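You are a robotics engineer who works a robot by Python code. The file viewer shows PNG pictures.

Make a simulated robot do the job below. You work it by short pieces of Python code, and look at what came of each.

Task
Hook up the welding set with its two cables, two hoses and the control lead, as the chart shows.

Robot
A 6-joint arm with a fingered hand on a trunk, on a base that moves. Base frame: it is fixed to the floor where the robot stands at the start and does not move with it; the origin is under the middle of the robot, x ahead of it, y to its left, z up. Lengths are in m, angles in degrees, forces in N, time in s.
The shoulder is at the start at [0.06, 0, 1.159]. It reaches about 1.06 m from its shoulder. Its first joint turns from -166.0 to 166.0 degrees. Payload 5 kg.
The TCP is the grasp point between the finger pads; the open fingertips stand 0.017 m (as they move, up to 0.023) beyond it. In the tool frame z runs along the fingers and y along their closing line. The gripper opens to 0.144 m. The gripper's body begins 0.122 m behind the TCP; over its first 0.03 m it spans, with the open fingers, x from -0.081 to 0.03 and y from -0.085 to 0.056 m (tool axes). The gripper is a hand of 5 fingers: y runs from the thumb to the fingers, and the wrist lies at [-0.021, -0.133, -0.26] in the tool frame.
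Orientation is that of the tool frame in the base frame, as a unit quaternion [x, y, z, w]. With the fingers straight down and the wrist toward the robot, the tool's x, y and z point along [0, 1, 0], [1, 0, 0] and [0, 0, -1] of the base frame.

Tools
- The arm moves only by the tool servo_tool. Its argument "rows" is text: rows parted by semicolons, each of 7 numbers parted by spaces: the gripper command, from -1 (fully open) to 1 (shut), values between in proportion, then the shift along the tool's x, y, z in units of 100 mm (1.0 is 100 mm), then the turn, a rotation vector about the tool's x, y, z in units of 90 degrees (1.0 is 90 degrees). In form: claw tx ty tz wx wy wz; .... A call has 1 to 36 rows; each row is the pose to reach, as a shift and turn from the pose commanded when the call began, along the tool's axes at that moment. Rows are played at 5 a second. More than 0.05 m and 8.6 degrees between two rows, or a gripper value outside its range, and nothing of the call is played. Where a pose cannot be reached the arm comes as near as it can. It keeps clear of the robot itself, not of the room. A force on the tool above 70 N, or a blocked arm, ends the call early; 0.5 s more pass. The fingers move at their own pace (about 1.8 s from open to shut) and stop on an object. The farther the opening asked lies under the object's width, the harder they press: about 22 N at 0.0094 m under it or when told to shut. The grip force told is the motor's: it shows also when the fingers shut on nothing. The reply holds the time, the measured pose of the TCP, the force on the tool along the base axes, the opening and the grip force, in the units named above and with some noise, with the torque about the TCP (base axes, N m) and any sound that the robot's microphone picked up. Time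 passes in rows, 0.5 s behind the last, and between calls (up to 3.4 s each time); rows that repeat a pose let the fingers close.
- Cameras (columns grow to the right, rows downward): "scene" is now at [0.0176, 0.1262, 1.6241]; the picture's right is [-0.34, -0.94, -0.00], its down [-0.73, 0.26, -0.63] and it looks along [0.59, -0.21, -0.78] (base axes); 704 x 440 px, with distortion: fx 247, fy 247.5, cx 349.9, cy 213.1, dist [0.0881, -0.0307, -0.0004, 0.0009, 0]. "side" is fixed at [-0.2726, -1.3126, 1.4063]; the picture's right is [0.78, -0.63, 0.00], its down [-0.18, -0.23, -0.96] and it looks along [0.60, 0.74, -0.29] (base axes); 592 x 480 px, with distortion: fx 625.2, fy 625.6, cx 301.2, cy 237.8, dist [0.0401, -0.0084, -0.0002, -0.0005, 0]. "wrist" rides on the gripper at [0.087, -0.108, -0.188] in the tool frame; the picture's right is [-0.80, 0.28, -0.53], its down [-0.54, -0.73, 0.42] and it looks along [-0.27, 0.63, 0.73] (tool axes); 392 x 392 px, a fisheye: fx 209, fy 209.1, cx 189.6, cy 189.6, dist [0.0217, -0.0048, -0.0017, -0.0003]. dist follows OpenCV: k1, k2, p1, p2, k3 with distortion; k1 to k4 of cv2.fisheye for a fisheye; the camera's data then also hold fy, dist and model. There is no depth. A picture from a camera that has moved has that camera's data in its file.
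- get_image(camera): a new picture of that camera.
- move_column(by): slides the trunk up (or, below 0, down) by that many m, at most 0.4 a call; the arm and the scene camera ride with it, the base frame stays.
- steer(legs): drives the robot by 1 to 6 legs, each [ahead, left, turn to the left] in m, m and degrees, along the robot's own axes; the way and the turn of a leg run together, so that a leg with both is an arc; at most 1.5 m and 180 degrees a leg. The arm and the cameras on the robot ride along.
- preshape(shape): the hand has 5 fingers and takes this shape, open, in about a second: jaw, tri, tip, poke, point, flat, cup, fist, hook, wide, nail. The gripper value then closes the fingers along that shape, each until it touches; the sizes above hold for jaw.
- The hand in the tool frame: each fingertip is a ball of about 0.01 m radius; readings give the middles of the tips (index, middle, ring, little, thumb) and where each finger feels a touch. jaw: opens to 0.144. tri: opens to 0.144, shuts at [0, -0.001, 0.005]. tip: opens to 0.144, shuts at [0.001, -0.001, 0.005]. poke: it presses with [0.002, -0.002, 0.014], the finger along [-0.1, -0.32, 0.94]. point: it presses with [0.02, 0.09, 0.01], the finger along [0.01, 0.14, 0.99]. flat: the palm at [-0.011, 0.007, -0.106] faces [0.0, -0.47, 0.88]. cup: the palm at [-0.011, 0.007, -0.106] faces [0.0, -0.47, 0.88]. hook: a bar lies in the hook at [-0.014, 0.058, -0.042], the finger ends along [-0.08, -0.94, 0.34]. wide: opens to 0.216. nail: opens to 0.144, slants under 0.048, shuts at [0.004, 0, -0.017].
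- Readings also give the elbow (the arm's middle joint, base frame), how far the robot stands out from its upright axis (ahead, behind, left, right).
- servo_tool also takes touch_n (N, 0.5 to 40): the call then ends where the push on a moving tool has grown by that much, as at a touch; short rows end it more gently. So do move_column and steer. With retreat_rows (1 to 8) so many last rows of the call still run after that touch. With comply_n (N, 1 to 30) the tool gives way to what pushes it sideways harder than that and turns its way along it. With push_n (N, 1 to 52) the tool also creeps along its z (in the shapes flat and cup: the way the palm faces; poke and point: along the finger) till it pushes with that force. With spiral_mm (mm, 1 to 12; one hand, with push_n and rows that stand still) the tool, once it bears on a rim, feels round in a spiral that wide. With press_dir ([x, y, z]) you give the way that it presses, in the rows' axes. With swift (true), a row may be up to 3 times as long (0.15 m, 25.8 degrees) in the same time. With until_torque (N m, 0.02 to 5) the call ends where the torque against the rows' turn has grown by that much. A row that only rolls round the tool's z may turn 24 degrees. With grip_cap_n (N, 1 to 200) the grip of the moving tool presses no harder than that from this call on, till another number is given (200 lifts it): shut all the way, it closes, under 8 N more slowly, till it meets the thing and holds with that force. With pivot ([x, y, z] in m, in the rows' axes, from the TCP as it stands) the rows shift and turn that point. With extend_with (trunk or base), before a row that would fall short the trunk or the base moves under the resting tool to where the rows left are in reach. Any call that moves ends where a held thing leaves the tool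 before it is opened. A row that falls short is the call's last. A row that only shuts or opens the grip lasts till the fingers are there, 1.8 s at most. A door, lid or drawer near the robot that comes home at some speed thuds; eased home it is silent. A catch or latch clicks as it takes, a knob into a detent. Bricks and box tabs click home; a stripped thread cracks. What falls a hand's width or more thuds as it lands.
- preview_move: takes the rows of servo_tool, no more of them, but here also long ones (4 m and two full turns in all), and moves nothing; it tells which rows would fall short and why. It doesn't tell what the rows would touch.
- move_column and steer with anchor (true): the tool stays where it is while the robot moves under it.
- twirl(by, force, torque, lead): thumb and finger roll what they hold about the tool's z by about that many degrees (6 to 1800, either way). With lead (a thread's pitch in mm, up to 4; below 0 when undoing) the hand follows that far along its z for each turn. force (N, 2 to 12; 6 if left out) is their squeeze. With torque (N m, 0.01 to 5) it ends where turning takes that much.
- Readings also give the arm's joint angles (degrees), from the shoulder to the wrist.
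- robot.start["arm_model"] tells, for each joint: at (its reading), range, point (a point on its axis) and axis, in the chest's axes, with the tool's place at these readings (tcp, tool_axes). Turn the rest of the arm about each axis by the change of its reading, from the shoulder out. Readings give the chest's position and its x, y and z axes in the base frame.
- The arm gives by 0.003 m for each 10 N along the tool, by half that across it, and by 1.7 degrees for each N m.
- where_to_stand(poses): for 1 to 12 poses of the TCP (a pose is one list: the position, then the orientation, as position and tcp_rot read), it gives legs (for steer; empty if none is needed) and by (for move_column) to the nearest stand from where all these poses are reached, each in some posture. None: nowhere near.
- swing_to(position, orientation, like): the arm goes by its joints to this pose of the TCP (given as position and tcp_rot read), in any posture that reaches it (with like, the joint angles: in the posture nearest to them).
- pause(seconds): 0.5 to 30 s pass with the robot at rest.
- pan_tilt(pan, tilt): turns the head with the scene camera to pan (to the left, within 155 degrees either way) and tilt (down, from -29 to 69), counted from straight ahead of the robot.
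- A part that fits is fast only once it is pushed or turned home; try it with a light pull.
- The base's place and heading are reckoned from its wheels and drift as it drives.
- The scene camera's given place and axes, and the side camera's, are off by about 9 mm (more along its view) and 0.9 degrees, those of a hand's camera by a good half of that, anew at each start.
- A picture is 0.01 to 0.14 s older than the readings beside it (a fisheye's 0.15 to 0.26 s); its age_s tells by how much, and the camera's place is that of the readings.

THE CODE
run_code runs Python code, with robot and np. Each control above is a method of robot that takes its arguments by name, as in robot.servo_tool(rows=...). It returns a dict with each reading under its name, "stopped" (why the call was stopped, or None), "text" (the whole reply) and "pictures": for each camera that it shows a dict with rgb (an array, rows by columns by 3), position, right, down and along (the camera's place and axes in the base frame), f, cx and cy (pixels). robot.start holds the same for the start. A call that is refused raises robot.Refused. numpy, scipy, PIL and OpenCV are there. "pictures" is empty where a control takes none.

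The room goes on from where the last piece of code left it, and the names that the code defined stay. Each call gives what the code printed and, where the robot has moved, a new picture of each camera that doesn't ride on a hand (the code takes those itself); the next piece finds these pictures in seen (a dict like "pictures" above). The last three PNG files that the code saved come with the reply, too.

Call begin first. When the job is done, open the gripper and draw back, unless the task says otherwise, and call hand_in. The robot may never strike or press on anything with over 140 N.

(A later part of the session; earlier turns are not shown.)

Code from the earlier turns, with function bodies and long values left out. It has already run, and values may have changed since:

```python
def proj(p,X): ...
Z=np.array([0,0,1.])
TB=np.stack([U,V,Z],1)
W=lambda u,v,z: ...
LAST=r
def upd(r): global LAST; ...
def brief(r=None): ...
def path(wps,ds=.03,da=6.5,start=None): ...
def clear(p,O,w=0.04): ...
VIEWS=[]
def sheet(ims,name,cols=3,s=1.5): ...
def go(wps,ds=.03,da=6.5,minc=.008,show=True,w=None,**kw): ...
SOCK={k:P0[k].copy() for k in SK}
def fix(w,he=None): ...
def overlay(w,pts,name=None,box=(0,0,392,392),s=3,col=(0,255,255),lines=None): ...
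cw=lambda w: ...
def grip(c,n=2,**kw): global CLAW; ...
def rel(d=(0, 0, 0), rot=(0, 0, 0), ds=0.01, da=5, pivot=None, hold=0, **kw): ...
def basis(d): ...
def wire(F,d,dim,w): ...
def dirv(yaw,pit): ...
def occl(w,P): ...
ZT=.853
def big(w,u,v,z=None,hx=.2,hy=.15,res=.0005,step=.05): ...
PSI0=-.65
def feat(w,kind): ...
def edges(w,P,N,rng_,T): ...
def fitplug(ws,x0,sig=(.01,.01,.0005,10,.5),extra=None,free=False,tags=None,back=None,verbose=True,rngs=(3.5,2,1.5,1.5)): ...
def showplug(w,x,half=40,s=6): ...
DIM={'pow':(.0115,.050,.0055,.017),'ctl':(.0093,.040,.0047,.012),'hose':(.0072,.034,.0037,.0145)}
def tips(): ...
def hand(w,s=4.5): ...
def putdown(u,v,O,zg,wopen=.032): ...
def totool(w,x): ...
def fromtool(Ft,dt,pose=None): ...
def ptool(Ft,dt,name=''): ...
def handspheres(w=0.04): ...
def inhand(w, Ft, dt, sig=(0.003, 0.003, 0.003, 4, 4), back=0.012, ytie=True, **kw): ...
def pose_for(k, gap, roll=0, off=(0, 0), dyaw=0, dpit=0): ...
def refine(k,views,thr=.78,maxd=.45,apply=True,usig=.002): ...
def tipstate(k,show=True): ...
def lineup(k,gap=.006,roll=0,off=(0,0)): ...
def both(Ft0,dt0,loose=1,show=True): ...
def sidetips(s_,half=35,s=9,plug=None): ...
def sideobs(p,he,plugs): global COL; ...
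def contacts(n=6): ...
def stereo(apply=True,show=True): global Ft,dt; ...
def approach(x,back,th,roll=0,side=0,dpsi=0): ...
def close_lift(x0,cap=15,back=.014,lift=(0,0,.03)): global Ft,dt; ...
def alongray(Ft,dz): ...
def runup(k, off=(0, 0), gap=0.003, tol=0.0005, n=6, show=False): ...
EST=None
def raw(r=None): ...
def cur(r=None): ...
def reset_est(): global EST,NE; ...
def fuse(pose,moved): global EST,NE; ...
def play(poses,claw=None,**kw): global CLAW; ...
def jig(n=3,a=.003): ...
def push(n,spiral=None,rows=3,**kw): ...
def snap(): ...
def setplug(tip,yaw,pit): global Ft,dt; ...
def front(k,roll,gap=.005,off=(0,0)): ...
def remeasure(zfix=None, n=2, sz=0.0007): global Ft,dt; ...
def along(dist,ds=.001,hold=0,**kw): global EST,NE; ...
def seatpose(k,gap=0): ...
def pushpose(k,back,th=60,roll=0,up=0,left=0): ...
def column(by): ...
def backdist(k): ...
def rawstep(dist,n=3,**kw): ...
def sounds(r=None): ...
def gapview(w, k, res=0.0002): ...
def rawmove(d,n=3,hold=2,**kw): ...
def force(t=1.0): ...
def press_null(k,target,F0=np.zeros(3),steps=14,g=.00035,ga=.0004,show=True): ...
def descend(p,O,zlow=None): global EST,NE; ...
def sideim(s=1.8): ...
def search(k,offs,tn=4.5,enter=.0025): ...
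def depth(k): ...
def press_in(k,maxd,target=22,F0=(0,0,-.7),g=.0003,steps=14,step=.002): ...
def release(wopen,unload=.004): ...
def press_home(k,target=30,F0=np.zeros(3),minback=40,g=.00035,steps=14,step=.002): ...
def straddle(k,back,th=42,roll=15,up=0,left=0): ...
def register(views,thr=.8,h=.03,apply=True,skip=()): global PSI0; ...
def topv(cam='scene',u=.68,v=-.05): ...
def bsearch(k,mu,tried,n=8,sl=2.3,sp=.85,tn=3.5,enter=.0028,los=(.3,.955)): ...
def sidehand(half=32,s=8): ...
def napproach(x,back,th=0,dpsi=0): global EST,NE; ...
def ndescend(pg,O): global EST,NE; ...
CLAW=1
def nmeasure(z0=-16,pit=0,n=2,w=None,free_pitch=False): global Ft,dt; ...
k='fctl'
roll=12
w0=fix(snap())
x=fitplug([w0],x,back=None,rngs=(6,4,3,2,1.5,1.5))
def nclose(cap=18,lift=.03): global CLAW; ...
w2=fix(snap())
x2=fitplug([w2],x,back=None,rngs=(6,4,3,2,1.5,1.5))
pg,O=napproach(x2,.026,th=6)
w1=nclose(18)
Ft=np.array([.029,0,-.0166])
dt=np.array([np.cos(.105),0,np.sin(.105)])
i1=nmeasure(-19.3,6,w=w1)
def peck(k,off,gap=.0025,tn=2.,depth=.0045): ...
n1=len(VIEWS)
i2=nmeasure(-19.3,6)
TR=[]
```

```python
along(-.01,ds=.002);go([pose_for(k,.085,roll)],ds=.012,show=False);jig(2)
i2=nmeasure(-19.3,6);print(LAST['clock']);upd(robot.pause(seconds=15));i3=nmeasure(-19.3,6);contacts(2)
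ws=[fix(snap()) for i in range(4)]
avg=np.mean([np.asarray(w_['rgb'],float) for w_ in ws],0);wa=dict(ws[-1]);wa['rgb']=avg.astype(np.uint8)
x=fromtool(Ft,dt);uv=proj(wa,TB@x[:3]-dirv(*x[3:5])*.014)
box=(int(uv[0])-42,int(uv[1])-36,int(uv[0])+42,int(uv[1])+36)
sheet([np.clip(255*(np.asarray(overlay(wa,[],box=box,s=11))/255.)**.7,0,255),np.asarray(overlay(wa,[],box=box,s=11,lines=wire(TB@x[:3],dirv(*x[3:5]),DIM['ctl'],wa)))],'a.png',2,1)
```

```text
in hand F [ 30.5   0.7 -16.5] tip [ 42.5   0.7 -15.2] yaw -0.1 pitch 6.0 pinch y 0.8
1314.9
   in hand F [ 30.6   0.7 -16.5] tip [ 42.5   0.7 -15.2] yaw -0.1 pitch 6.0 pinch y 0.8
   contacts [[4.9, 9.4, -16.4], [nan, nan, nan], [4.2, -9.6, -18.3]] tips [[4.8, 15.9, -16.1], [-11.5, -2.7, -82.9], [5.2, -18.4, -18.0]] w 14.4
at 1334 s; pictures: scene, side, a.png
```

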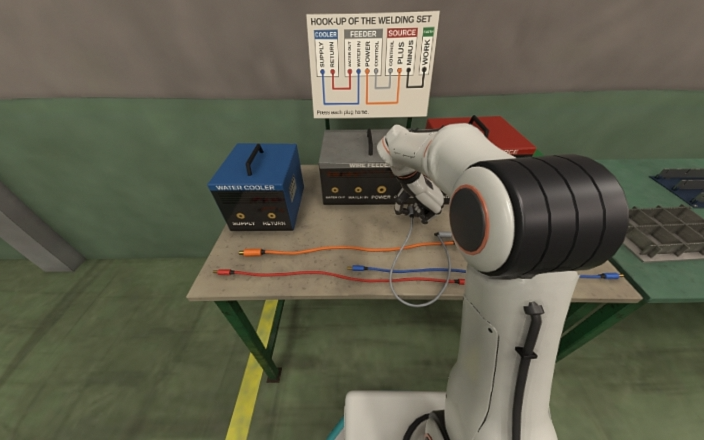

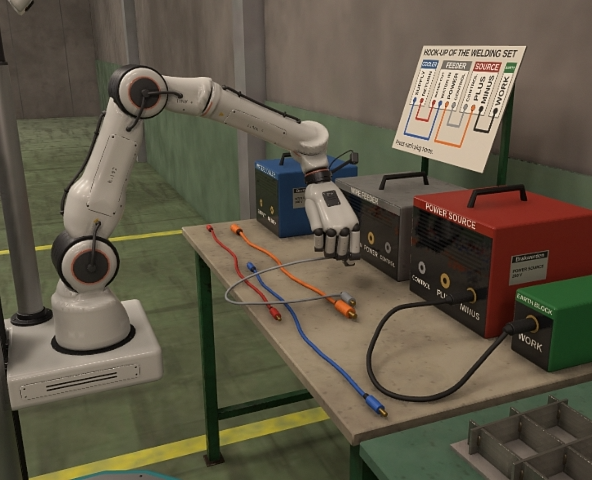

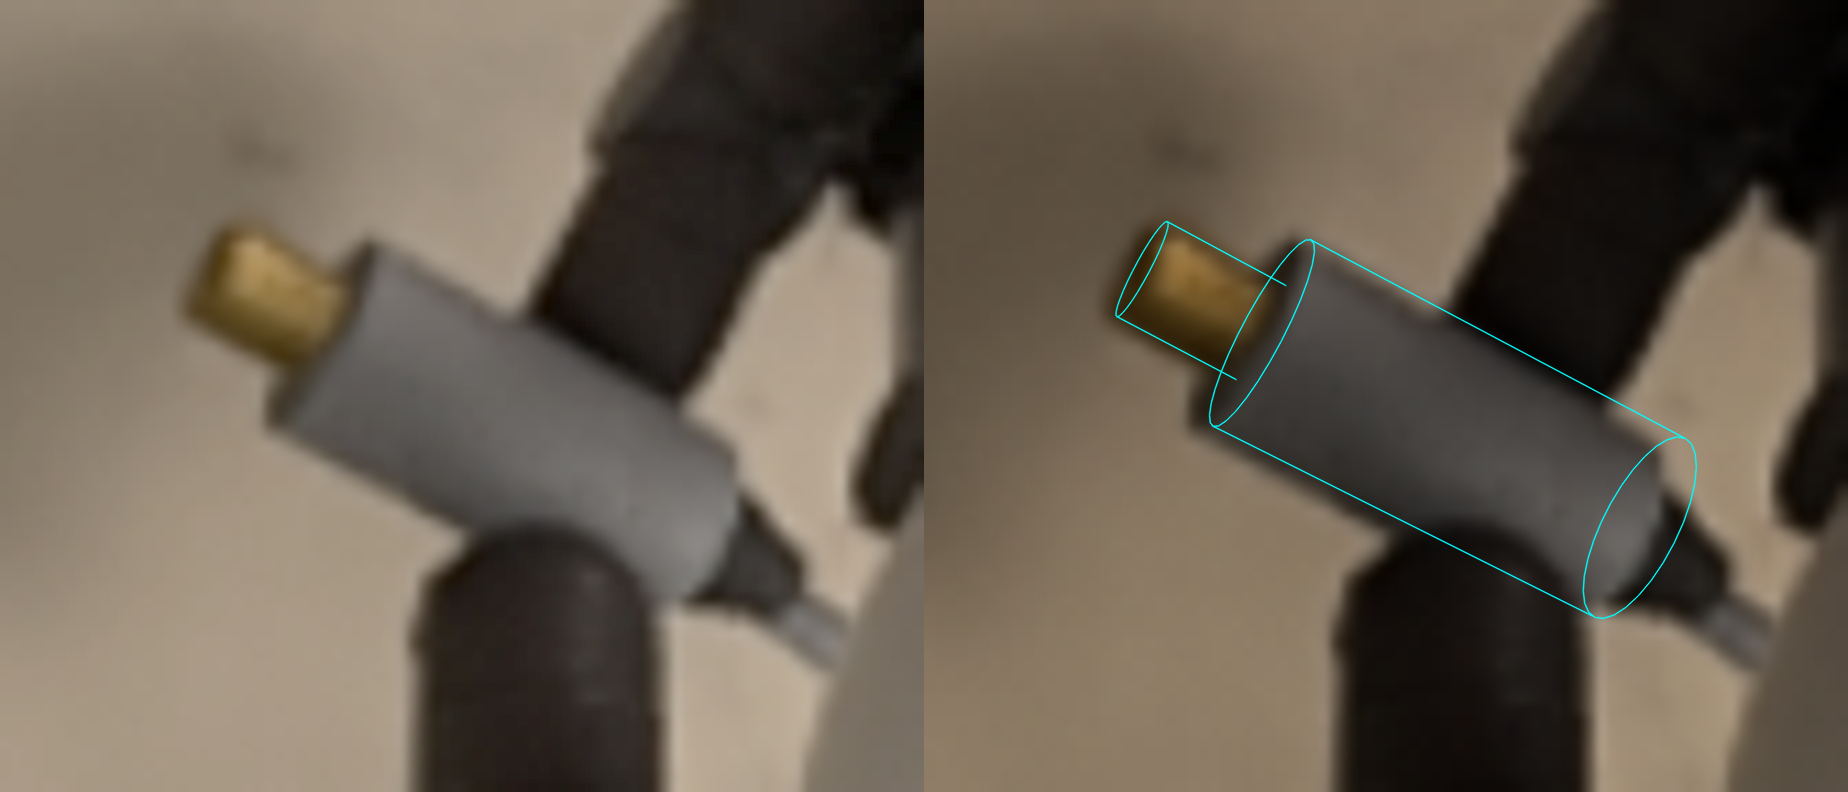

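```python
def mf(r): return np.array(r.get('mean force',r['wrist_force']))@TB
def stepmove(d,hold=3):
    p,O=cur();return mf(play([(p+d,O)]*hold))
def sweep(k,up,l0,l1,F0,step=.0005,fa=2.2):
    nn=dirv(PSI0,0);l=dirv(PSI0+90,0);d_,stp=peck(k,(l0/1000,up/1000),tn=2.)
    if not stp or d_>.0028: return True
    sg=np.sign(l1-l0);log=[];adv=0
    F=force(.5)-F0
    for i in range(int(abs(l1-l0)/1000/step)):
        da=np.clip((fa+F[0])*.00015,-.0003,.0003);adv+=da
        F=stepmove(l*sg*step+nn*da)-F0;log.append(F)
        if F[0]>-.7:
            for j in range(8):
                F=stepmove(nn*.0004+l*np.clip(F[1]*.0002,-.0003,.0003))-F0;adv+=.0004;log.append(F)
                if F[0]<-1.8: break
            if adv>.002: break
        if abs(F[1])>4 or adv>.002: break
    L=np.array(log);e=tipstate(k,False)
    print('  sweep up %.1f'%up,'adv %.1f'%(adv*1000),'tip',np.round(e*1000,1),'\n    Fu',np.round(L[:,0],1).tolist(),'\n    Fv',np.round(L[:,1],1).tolist(),'\n    Fz',np.round(L[:,2],1).tolist())
    return adv>.002 or abs(F[1])>4
front(k,roll,.005,(.002,-.0015));F0=force(3);print(F0)
for up in (-1.5,-.6):
    ok=sweep(k,up,2.2,-4,F0)
    if ok: break
brief()
```

```text
tip depth -5.0 left 1.9 up -1.6 mm  yaw -0.0 pitch 0.0
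[-0.0356 -0.0208 -0.47  ]
peck [ 2.2 -1.5] -> depth -0.3 (left 2.3 up -1.4) F [-1.1  0.4 -0.4] it 1 stop w 0.0138 []
  sweep up -1.5 adv -0.6 tip [-0.5 -4.4 -1.9] 
    Fu [-3.4, -1.9, -1.5, -0.5, -2.5, -3.0, -3.2, -3.5, -4.0, -3.6, -2.1, -2.3, -1.5] 
    Fv [0.6, -0.0, 0.8, 0.3, -0.3, 0.1, 0.5, 0.6, 0.5, 1.0, 0.5, 0.9, 0.5] 
    Fz [0.1, 0.3, 0.2, 0.1, -0.2, 0.1, -0.4, 0.0, 0.0, 0.2, -0.2, 0.1, 0.3]
peck [ 2.2 -0.6] -> depth 0.3 (left 2.3 up -0.6) F [-0.9 -0.3 -0.4] it 0 stop w 0.0142 []
  sweep up -0.6 adv 0.3 tip [-0.1 -3.5 -0.5] 
    Fu [0.1, -2.0, -3.3, -1.9, -3.2, -1.2, -1.4, -2.5, -3.5, -1.8, -2.4, -3.2, -4.0] 
    Fv [0.2, 0.0, 0.2, 0.5, 1.1, -0.1, 0.5, 0.0, 1.0, 0.7, 0.6, 0.1, 1.2] 
    Fz [0.0, 0.3, 0.2, 0.7, 0.5, -0.2, 0.1, 0.6, 0.5, 0.4, 0.6, 0.1, 0.4]
t 1374.8 uvz [ 0.8198 -0.0763  0.9028] psi -2.3 th 6.0 roll 11.9 F [-4.   1.1 -0.1] T [-0.03 -0.08  0.01] w 0.0138 gf 18.4 q [-4.7, 29.9, 0.0, 78.6, -51.4, 83.9, 82.5] stop None
   >> touch: [[0.0038, 0.0088, -0.0175], -, -, -, [0.0029, -0.01, -0.0176]]
at 1375 s; pictures: scene, side
```

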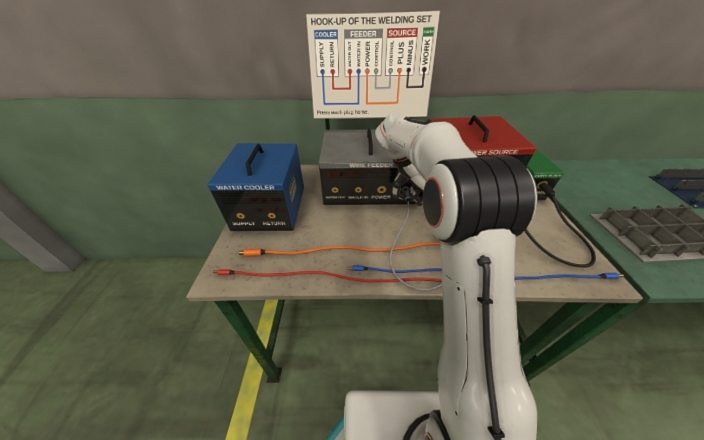

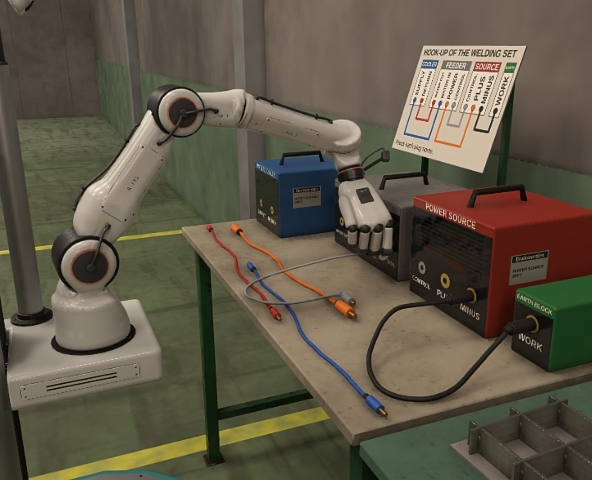

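```python
def line(dl,dz,push=2,step=.0007,hold=2,tn=3):
    # slide by dl (left) and dz (up), in m, while pushing along the socket's axis
    p,O=cur();nn=dirv(PSI0,0);l=dirv(PSI0+90,0);rows=[]
    nz=int(np.ceil(abs(dz)/step));nl=int(np.ceil(abs(dl)/step))
    pts=[Z*dz*(i+1)/nz for i in range(nz)]+[Z*dz+l*dl*(i+1)/nl for i in range(nl)];pts+=[pts[-1] if pts else np.zeros(3)]*hold
    rows=';'.join('%.3f %.5f %.5f %.5f 0 0 0'%(CLAW,*(O.T@d*10)) for d in pts)
    kw=dict(touch_n=tn) if tn else {}
    return upd(robot.servo_tool(rows=rows,push_n=push,press_dir=[float(a) for a in O.T@nn],**kw))
def raster(k,l0,l1,ups,d0=0.,push=2):
    # starts in touch at (l0,ups[0])
    global EST
    at=[l0,ups[0]]
    for i,up in enumerate(ups):
        tgt=l1 if at[0]==l0 else l0
        r=line((tgt-at[0])/1000,(up-at[1])/1000,push);at=[tgt,up];d=depth(k);F=mf(r)
        print('  line up %.1f to %.1f: depth %.1f F'%(up,tgt,d*1000),np.round(F,1),'w',r['grip_width'],r['stopped'] or '')
        if r['stopped'] or d>d0+.0022 or abs(F[1])>2 or r['grip_width']<.006: reset_est();return True
    reset_est();return False
peck(k,(.0028,.0002))
ok=raster(k,2.8,-3.5,[.2,.9,1.6,2.3,3.0]);brief()
```

```text
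peck [2.8 0.2] -> depth 0.3 (left 2.8 up 0.2) F [-2.4 -0.4 -0.4] it 2 stop w 0.0139 []
  line up 0.2 to -3.5: depth -1.0 F [-2.4  0.8 -0.4] w 0.0138 stopped in row 11: the force on the tool changed by as much as was asked; the commanded pose now lies on the row's line, as far along as the tool got
t 1387.4 uvz [ 0.8189 -0.0747  0.9042] psi -2.3 th 6.0 roll 12.0 F [-2.4  0.8 -0.4] T [ 0.07 -0.01  0.  ] w 0.0138 gf 18.0 q [-4.8, 29.8, 0.0, 78.5, -51.4, 84.1, 82.5] stop stopped in row 11: the force on the tool changed by as much as was asked; the commanded pose now lies on the row's line, as far along as the tool got
   >> touch: [[0.0035, 0.0088, -0.0168], -, -, -, [0.0027, -0.01, -0.0179]]
   >> stopped in row 11: the force on the tool changed by as much as was asked; the commanded pose now lies on the row's line, as far along as the tool got
at 1387 s; pictures: scene, side
```

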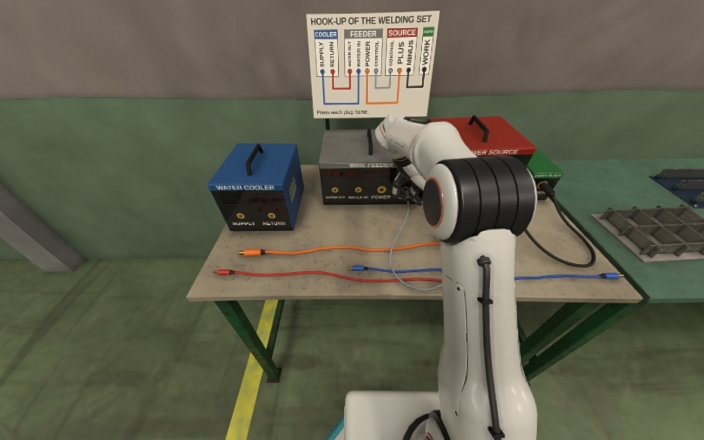

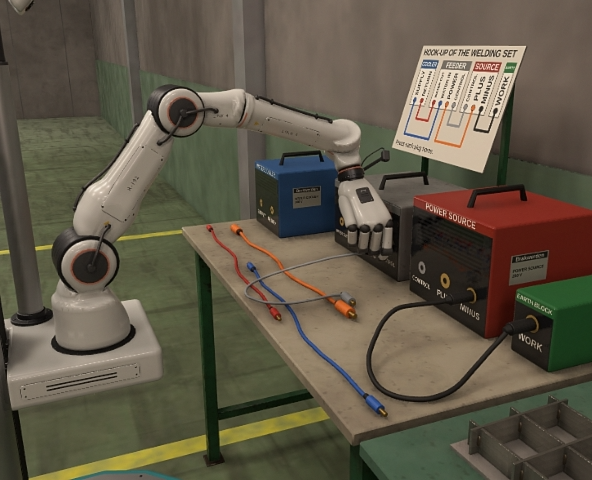

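```python
def raster(k,l0,l1,ups,d0=0.,push=2):
    at=[l0,ups[0]]
    for i,up in enumerate(ups):
        tgt=l1 if at[0]==l0 else l0
        r=line((tgt-at[0])/1000,(up-at[1])/1000,push,tn=None,hold=3);at=[tgt,up];d=depth(k);F=mf(r);reset_est();e=tipstate(k,False)
        print('  line up %.1f to %.1f: tip'%(up,tgt),np.round(e*1000,1),'F',np.round(F,1),'w',r['grip_width'],r['stopped'] or '')
        if r['stopped'] or d>d0+.0022 or abs(F[1])>2 or r['grip_width']<.006: return True
    return False
along(-.004,ds=.001);jig(3);peck(k,(.0028,.0009))
ok=raster(k,2.8,-3.5,[.9,1.6,2.3,3.0]);brief()
```

```text
peck [2.8 0.9] -> depth 0.1 (left 2.8 up 1.0) F [-1.4 -0.1 -0.2] it 0 stop w 0.0138 []
  line up 0.9 to -3.5: tip [-0.4 -2.6  1. ] F [-2.1  0.7 -0. ] w 0.0138 
  line up 1.6 to 2.8: tip [-0.1  1.9  2.7] F [-1.4 -1.4  0.2] w 0.0139 
  line up 2.3 to -3.5: tip [ 2.  -3.5  2.1] F [-1.3  1.3  0.5] w 0.0138 
  line up 3.0 to 2.8: tip [1.4 2.9 4. ] F [-2.1 -0.5 -0.4] w 0.0137 
t 1407.4 uvz [ 0.8214 -0.0686  0.9083] psi -2.5 th 5.9 roll 12.1 F [-2.1 -0.5 -0.4] T [-0.   -0.06 -0.06] w 0.0137 gf 18.3 q [-5.3, 30.2, 0.0, 77.6, -51.7, 85.1, 82.4] stop None
   >> touch: [[0.0051, 0.0094, -0.0171], -, -, -, [0.0042, -0.0098, -0.0177]]
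at 1407 s; pictures: scene, side
```

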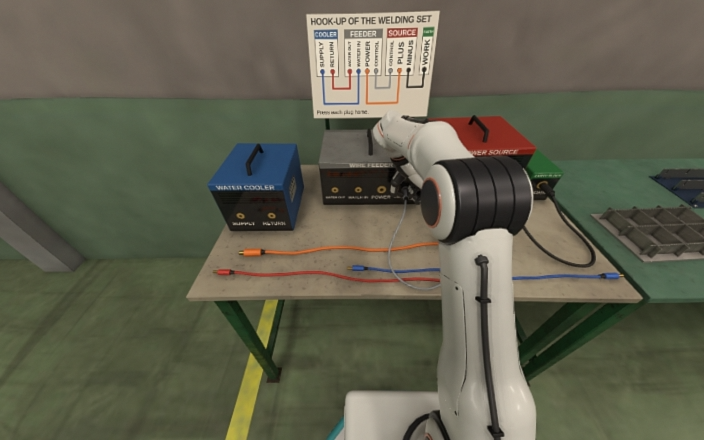

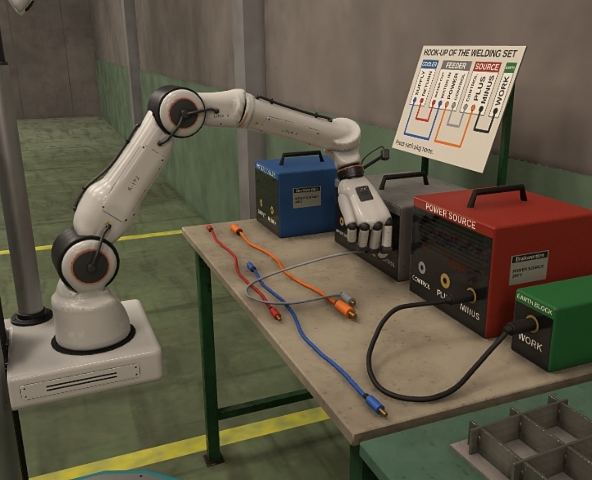

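```python
def st(r):
    reset_est();print('  tip',np.round(tipstate(k,False)*1000,1),'F',np.round(mf(r),1),'T',np.round(np.array(r['torque'])@TB,2),'w',r['grip_width'],r['stopped'] or '',sounds())
r=line(-.003,-.0007,2,tn=None,hold=5);st(r)
r=line(0,0,3.5,tn=None,hold=6);st(r)
```

```text
tip [ 2.  -0.1  1.4] F [-2.1  0.4  0.1] T [-0.03 -0.07  0.  ] w 0.0138  []
  tip [ 2.3 -0.4  1.2] F [-2.9  0.2  0.2] T [-0.   -0.06  0.  ] w 0.0138  []
at 1411 s; pictures: scene, side
```

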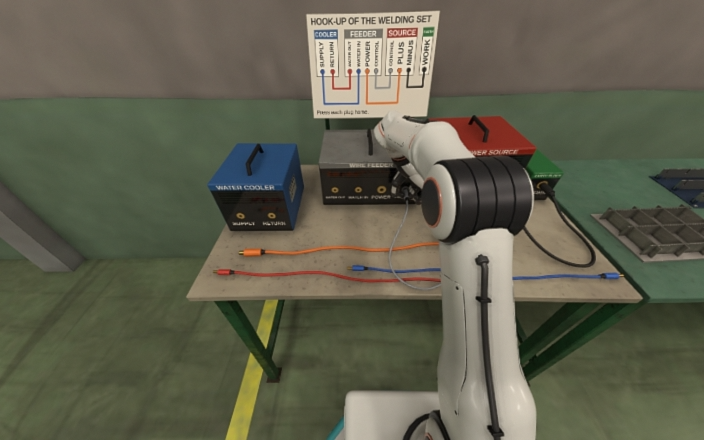

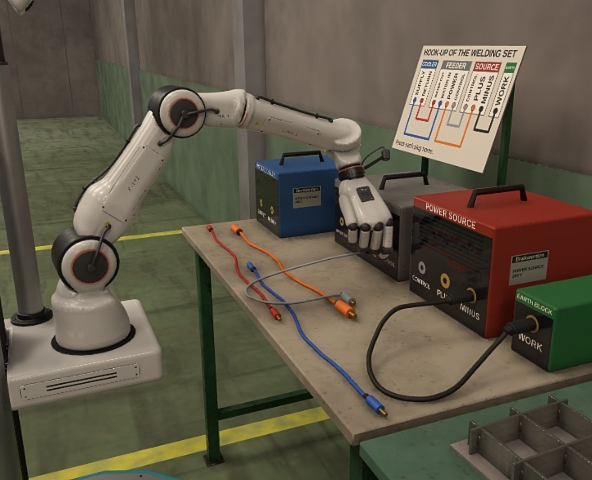

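```python
w=fix(snap());x=fromtool(Ft,dt)
im=np.asarray(overlay(w,[],box=(140,190,240,280),s=8,lines=wire(TB@x[:3],dirv(*x[3:5]),DIM['ctl'],w)))
def ft(n=8):
    F=[];T=[]
    for i in range(n):
        r=upd(robot.pause(seconds=.5));F.append(mf(r));T.append(np.array(r['torque'])@TB)
    return np.mean(F,0),np.mean(T,0)
print(*[np.round(a,3) for a in ft(12)])
for d in ((0,.002,0),(0,-.004,0),(0,.002,0)):
    r=rawmove(d,n=3,hold=5);print(d,np.round(mf(r)-F0,1))
sheet([np.clip(255*(im/255.)**.7,0,255),np.asarray(sidehand(24,14))],'a.png',2,1)
```

```text
[-3.472  0.367  0.13 ] [-0.006 -0.094 -0.014]
(0, 0.002, 0) [-3.  -1.5  0.2]
(0, -0.004, 0) [-3.4  0.6  0.6]
(0, 0.002, 0) [-3.1 -0.9  0.2]
at 1423 s; pictures: scene, side, a.png
```

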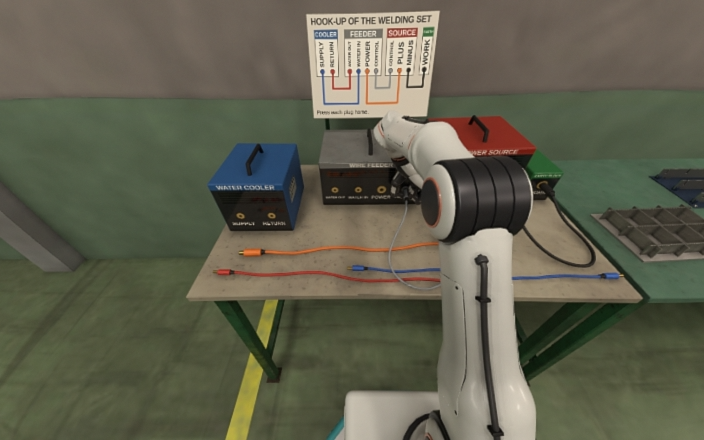

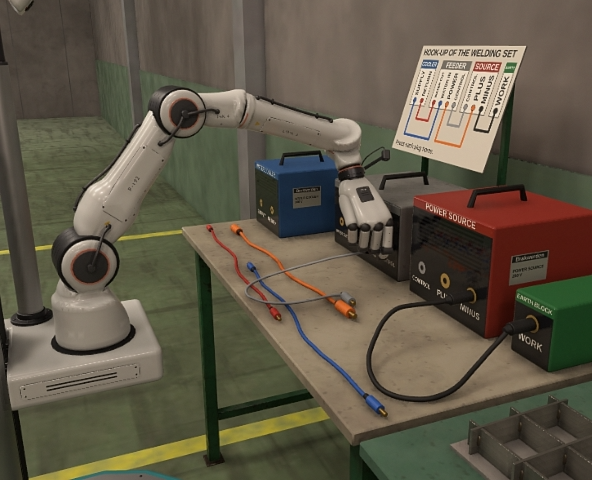

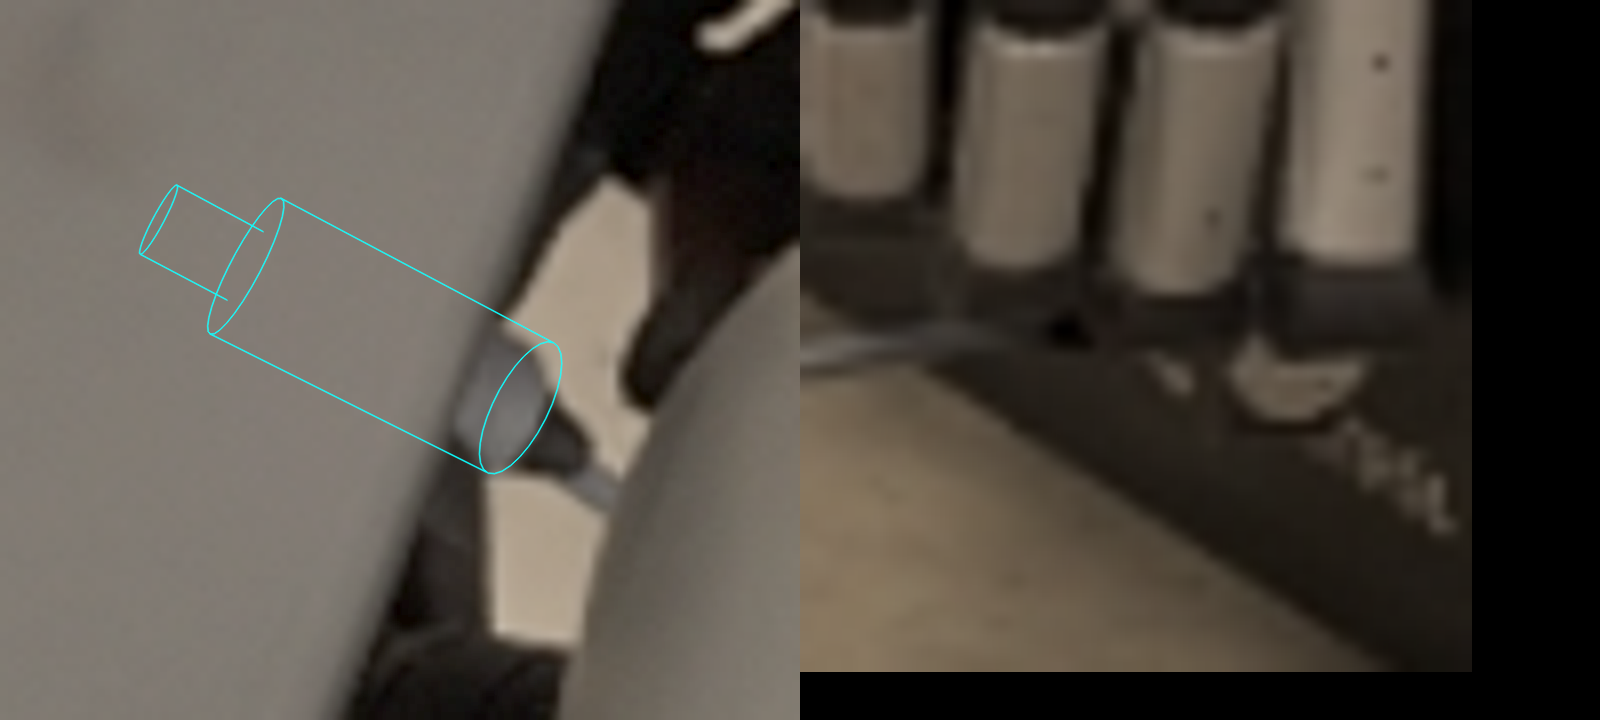

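```python
def wiggle(push,rad=.0008,turns=1,c=(0,0),n=10,hold=3):
    p,O=cur();nn=dirv(PSI0,0);l=dirv(PSI0+90,0);C=l*c[0]+Z*c[1]
    pts=[C*.5,C]+[C+rad*(l*np.sin(a)-Z*np.cos(a)) for a in np.arange(int(n*turns))*2*np.pi/n]+[C]*hold
    rows=';'.join('%.3f %.5f %.5f %.5f 0 0 0'%(CLAW,*(O.T@d*10)) for d in pts)
    r=upd(robot.servo_tool(rows=rows,push_n=push,press_dir=[float(a) for a in O.T@nn]));st(r);return r
r=wiggle(3,.001,1,c=(-.0008,-.0005))
r=wiggle(5,.001,1)
print(*[np.round(a,3) for a in ft(8)])
```

```text
tip [ 2.4 -0.2  1.3] F [-3.2 -0.3  0.3] T [-0.01 -0.11 -0.04] w 0.0138  []
  tip [ 3.  -0.6  1.4] F [-4.9 -0.2 -0.6] T [-0.01 -0.11 -0.02] w 0.0136  []
[-4.386 -0.341 -0.285] [ 0.009 -0.109 -0.046]
at 1433 s; pictures: scene, side
```

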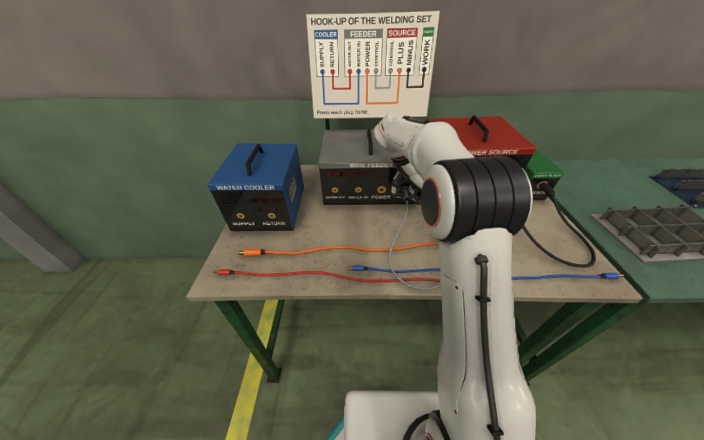

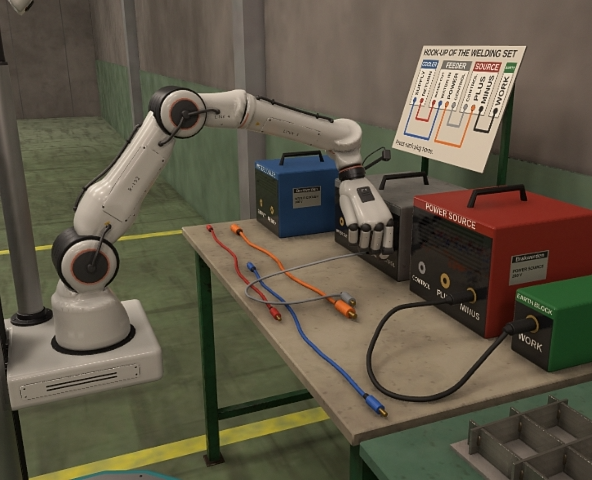

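```python
r=line(0,0,1.5,tn=None,hold=5);st(r)
for dl,dz in ((0,-.0015),(0,-.0015),(-.002,0),(.004,0),(-.002,0)):
    r=line(dl,dz,1.5,step=.0004,tn=None,hold=6);print(dl,dz,end='');st(r)
    if depth(k)>.0045: break
```

```text
tip [ 2.7 -0.2  1.5] F [-3.2 -0.6 -0.2] T [ 0.01 -0.08 -0.06] w 0.0136  []
0 -0.0015  tip [ 3.1 -0.1 -1.2] F [-1.2 -0.6  0.9] T [ 0.02 -0.12 -0.03] w 0.0136  []
0 -0.0015  tip [ 2.9  1.  -1.6] F [-1.7  0.3  1.9] T [-0.02 -0.12 -0.01] w 0.0137  []
-0.002 0  tip [ 3.5 -0.9 -1.7] F [-1.3  1.8  2.4] T [-0.06 -0.11  0.05] w 0.0136  []
0.004 0  tip [ 3.   3.1 -1. ] F [-2.  -0.8  1.3] T [-0.02 -0.07 -0.06] w 0.0141  []
-0.002 0  tip [ 2.3  0.6 -1.9] F [-2.   1.   0.8] T [-0.   -0.06  0.  ] w 0.0143  []
at 1447 s; pictures: scene, side
```

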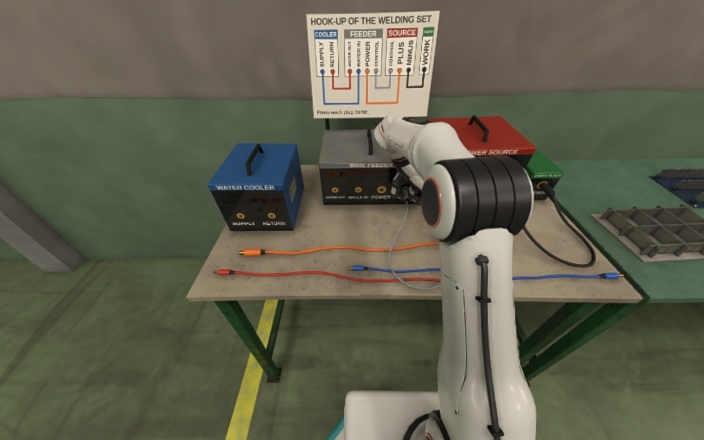

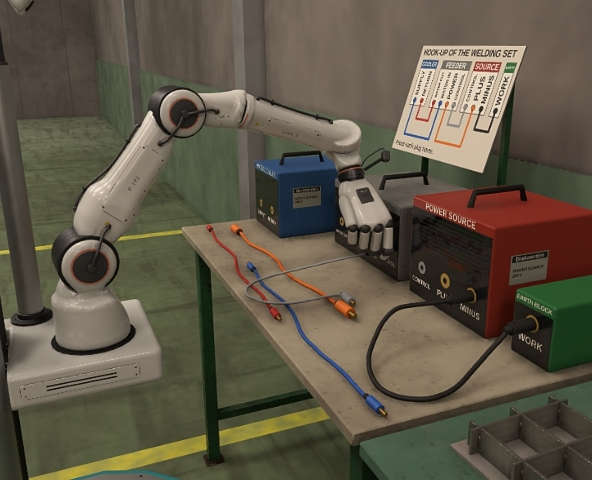

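```python
for i in range(9):
    r=line(-.0007 if i==0 else 0,.0008,1.5,step=.0004,tn=None,hold=7);print(i,end='');st(r)
    if depth(k)>.005 or mf(r)[2]<-1.7: break
```

```text
0  tip [ 2.   0.2 -1.3] F [-1.4  0.4  0.2] T [ 0.   -0.05  0.04] w 0.0143  []
1  tip [ 2.7 -0.7 -0.6] F [-1.7 -0.1 -0.4] T [ 0.01 -0.02 -0.03] w 0.0143  []
2  tip [ 1.6 -0.2  0.6] F [-1.8  1.  -0.6] T [-0.01 -0.03  0.02] w 0.0138  []
3  tip [1.3 0.4 1.7] F [-1.3  1.  -1. ] T [ 0.01 -0.03  0.02] w 0.0137  []
4  tip [1.3 0.5 1.8] F [-1.5  0.2 -1.4] T [ 0.   -0.01 -0.01] w 0.0137  []
5  tip [ 2.6 -0.1  2.6] F [-1.2  1.9 -1. ] T [-0.03  0.01  0.06] w 0.0139  []
6  tip [ 1.2 -0.6  3.5] F [-1.1  1.8 -1.6] T [-0.03  0.05  0.03] w 0.0139  []
7  tip [ 2.  -0.7  4.6] F [-1.2  0.4 -1.8] T [-0.01  0.06 -0.01] w 0.0138  []
at 1464 s; pictures: scene, side
```

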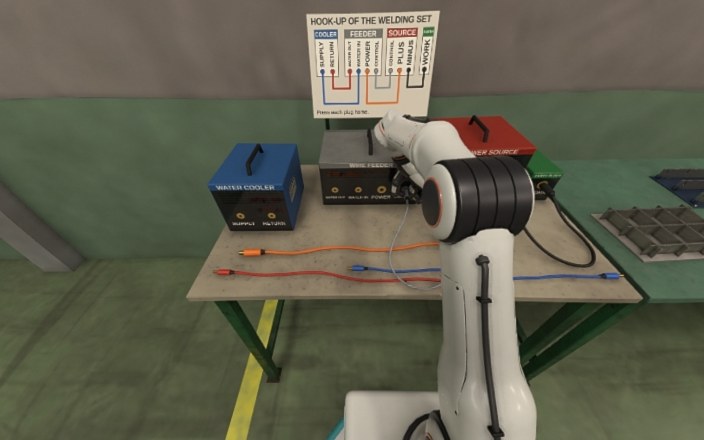

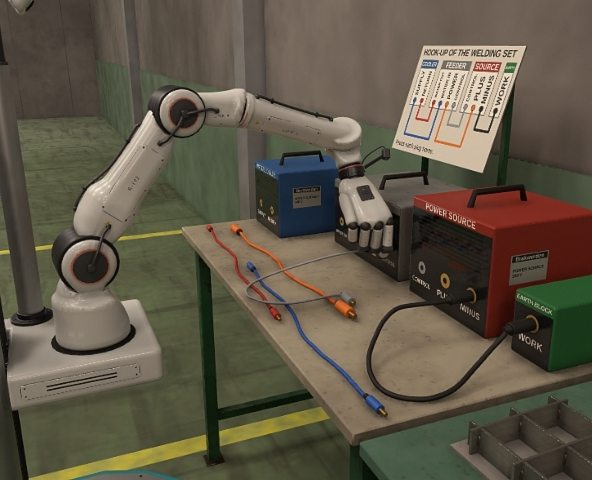

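```python
r=line(.001,-.0045,2,step=.0005,tn=None,hold=5);st(r)
for i in range(8):
    F=mf(r)
    r=line(float(np.clip(F[1]*.0004,-.0005,.0005)),-.001,2.5,step=.0004,tn=None,hold=7);print(i,end='');st(r)
    if depth(k)>.006 or abs(mf(r)[2])>4: break
```

```text
tip [2.7 1.3 0.3] F [-1.8 -0.   0.1] T [ 0.03 -0.06 -0.07] w 0.0139  []
0  tip [ 3.6  1.1 -0.9] F [-2.5 -0.2  0.3] T [ 0.   -0.07 -0.04] w 0.0141  []
1  tip [ 3.3  1.3 -1.3] F [-2.7  0.1  0.8] T [ 0.02 -0.1  -0.02] w 0.0141  []
2  tip [ 3.6 -0.7 -2.2] F [-2.7  0.1  1.4] T [-0.02 -0.09 -0.03] w 0.0142  []
3  tip [ 3.7  1.3 -3.2] F [-2.4  0.1  2.1] T [-0.02 -0.09  0.01] w 0.0143  []
4  tip [ 3.9  1.3 -3.3] F [-2.3  0.   2.1] T [-0.03 -0.08 -0.06] w 0.0144  []
5  tip [ 3.7  0.5 -6.2] F [-2.3 -0.3  2. ] T [-0.01 -0.08 -0.03] w 0.0144  []
6  tip [ 2.8  1.1 -5.7] F [-2.5  0.2  2.3] T [ 0.01 -0.12 -0.03] w 0.0144  []
7  tip [ 3.5  0.4 -6.7] F [-2.6  0.   1.9] T [-0.01 -0.11  0.04] w 0.0137  []
at 1487 s; pictures: scene, side
```

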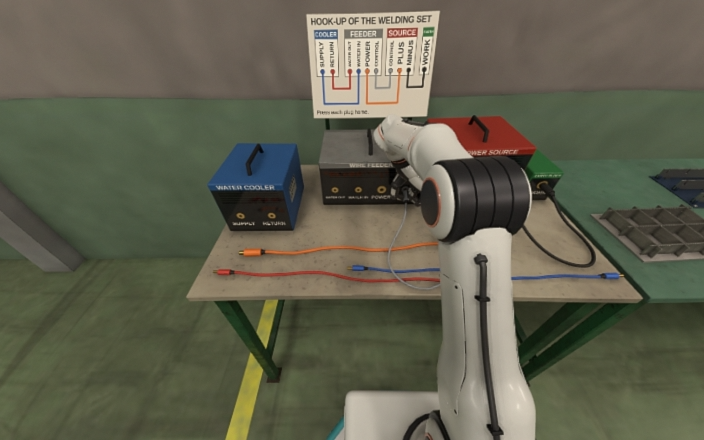

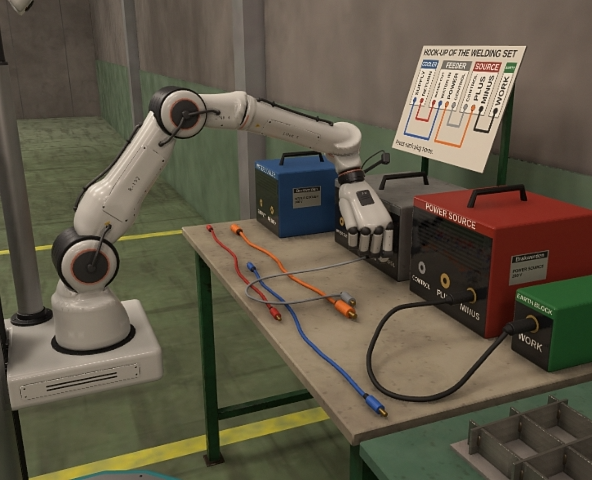

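```python
r=line(0,.0052,2,step=.0005,tn=None,hold=6);st(r)
for push in (2.5,4,6,8,10):
    F=force(1.5)-F0
    r=line(float(np.clip(F[1]*.0006,-.001,.001)),float(np.clip(F[2]*.0006,-.001,.001)),push,step=.0005,tn=None,hold=7);print(push,np.round(F,1),end='');st(r)
    if depth(k)>.009 or sounds(): break
print(*[np.round(a,3) for a in ft(6)])
```

```text
tip [ 1.9  0.8 -1.8] F [-2.  -0.2 -1.2] T [ 0.01 -0.02 -0.04] w 0.0131  []
2.5 [-1.5 -0.3 -0.9]  tip [ 2.8  0.4 -3.2] F [-2.6  0.8 -0.6] T [-0.05 -0.06  0.02] w 0.0133  []
4 [-1.5  1.1  0.4]  tip [ 3.2  1.9 -3.2] F [-3.6  0.2 -0.6] T [ 0.02 -0.07 -0.03] w 0.0132  []
6 [-3.1  0.4 -0.4]  tip [ 3.8  1.2 -4. ] F [-5.4 -0.1 -1.4] T [ 0.03 -0.1  -0.02] w 0.013  []
8 [-5.2 -0.4 -0.6]  tip [ 4.3  1.  -4.4] F [-7.6  0.8 -1. ] T [ 0.   -0.15  0.  ] w 0.0129  []
10 [-7.5  0.9 -0.6]  tip [ 5.   1.5 -5.4] F [-10.1  -0.5  -1.4] T [ 0.03 -0.22 -0.09] w 0.0131  []
[-11.325  -0.62   -1.737] [ 0.045 -0.206 -0.107]
at 1512 s; pictures: scene, side
```

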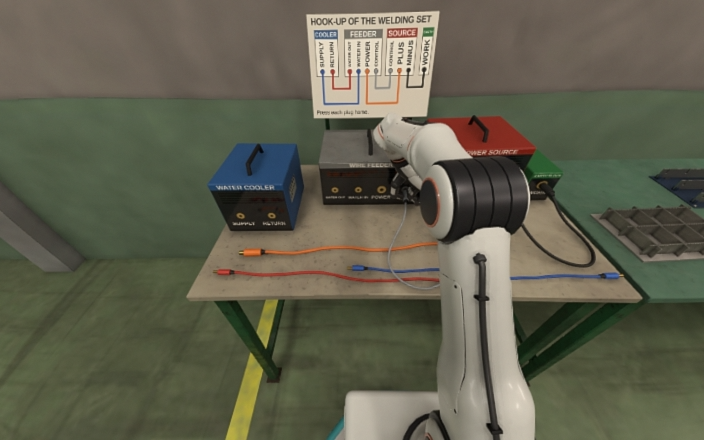

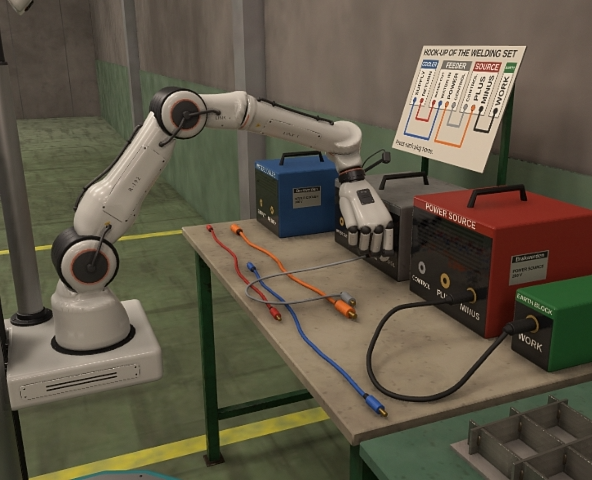

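```python
def cline(n=4,ru=.039):
    F,T=ft(n);F=F-F0;p=raw()[0]@TB;rz=(T[1]+ru*F[2])/F[0];rv=(ru*F[1]-T[2])/F[0];S=SOCK[k]@TB
    e=tipstate(k,False)*1000
    print('  tip',np.round(e,1),'F',np.round(F,1),'contact left %.1f up %.1f'%((p[1]+rv-S[1])*1000,(p[2]+rz-S[2]+.003)*1000),'w',LAST['grip_width'],sounds())
for i in range(8):
    r=line(0,.001,8,step=.0004,tn=None,hold=5);reset_est();s_=sounds();cline()
    if depth(k)>.009 or s_: print(s_);break
```

```text
tip [ 4.4  1.9 -4. ] F [-8.8  0.4 -1.1] contact left 1.4 up 2.1 w 0.0133 []
  tip [ 3.   2.7 -3.2] F [-7.9  0.2 -1.3] contact left 4.8 up 2.7 w 0.0131 []
  tip [ 5.4  2.6 -2.6] F [-7.3 -0.3 -1.8] contact left 1.8 up 4.5 w 0.0135 []
  tip [ 5.6  2.4 -2.2] F [-9.1 -0.2 -2.4] contact left 0.1 up 5.8 w 0.0135 []
  tip [ 4.5  1.9 -0. ] F [-7.1 -0.6 -2.1] contact left 1.2 up 3.1 w 0.0132 []
  tip [ 5.   1.8 -0.2] F [-8.4 -0.5 -2.3] contact left 1.0 up 4.0 w 0.0132 []
  tip [6.2 1.6 1.5] F [-9.  -1.2 -2.6] contact left -0.1 up 3.6 w 0.0132 []
  tip [6.1 1.3 2. ] F [-7.6 -0.7 -2.6] contact left 0.3 up 5.8 w 0.0131 []
at 1543 s; pictures: scene, side
```

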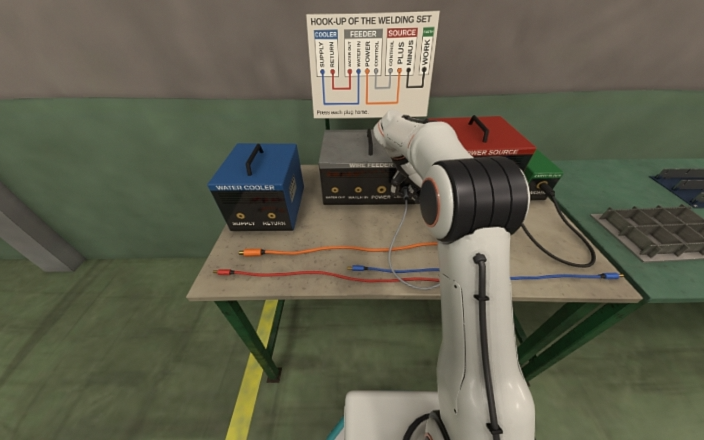

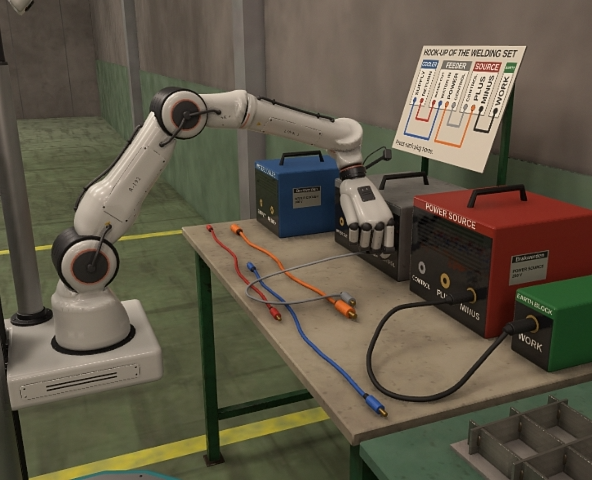

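```python
for i in range(4):
    F=force(1.5)-F0
    r=line(float(np.clip(F[1]*.0006,-.001,.001)),float(np.clip(F[2]*.0006,-.0012,.0012)),8,step=.0005,tn=None,hold=5);reset_est();s_=sounds();cline(3)
    if depth(k)>.011 or s_: print(s_);break
w=fix(snap());x=fromtool(Ft,dt)
im=np.asarray(overlay(w,[],box=(140,190,240,280),s=8,lines=wire(TB@x[:3],dirv(*x[3:5]),DIM['ctl'],w)))
sheet([np.clip(255*(im/255.)**.7,0,255),np.asarray(sidehand(24,14))],'a.png',2,1)
```

```text
tip [6.  1.6 1.6] F [-7.5 -0.5 -1.1] contact left 6.9 up 2.2 w 0.0133 []
  tip [6.  1.2 1.4] F [-7.3  1.  -0.8] contact left -0.7 up -0.1 w 0.0135 []
  tip [6.1 1.4 1.1] F [-6.8 -0.7 -0.7] contact left 6.6 up 1.5 w 0.0138 []
  tip [7.9 2.  1.2] F [-7.5 -0.6 -0.7] contact left 6.4 up 1.0 w 0.0142 []
at 1563 s; pictures: scene, side, a.png
```

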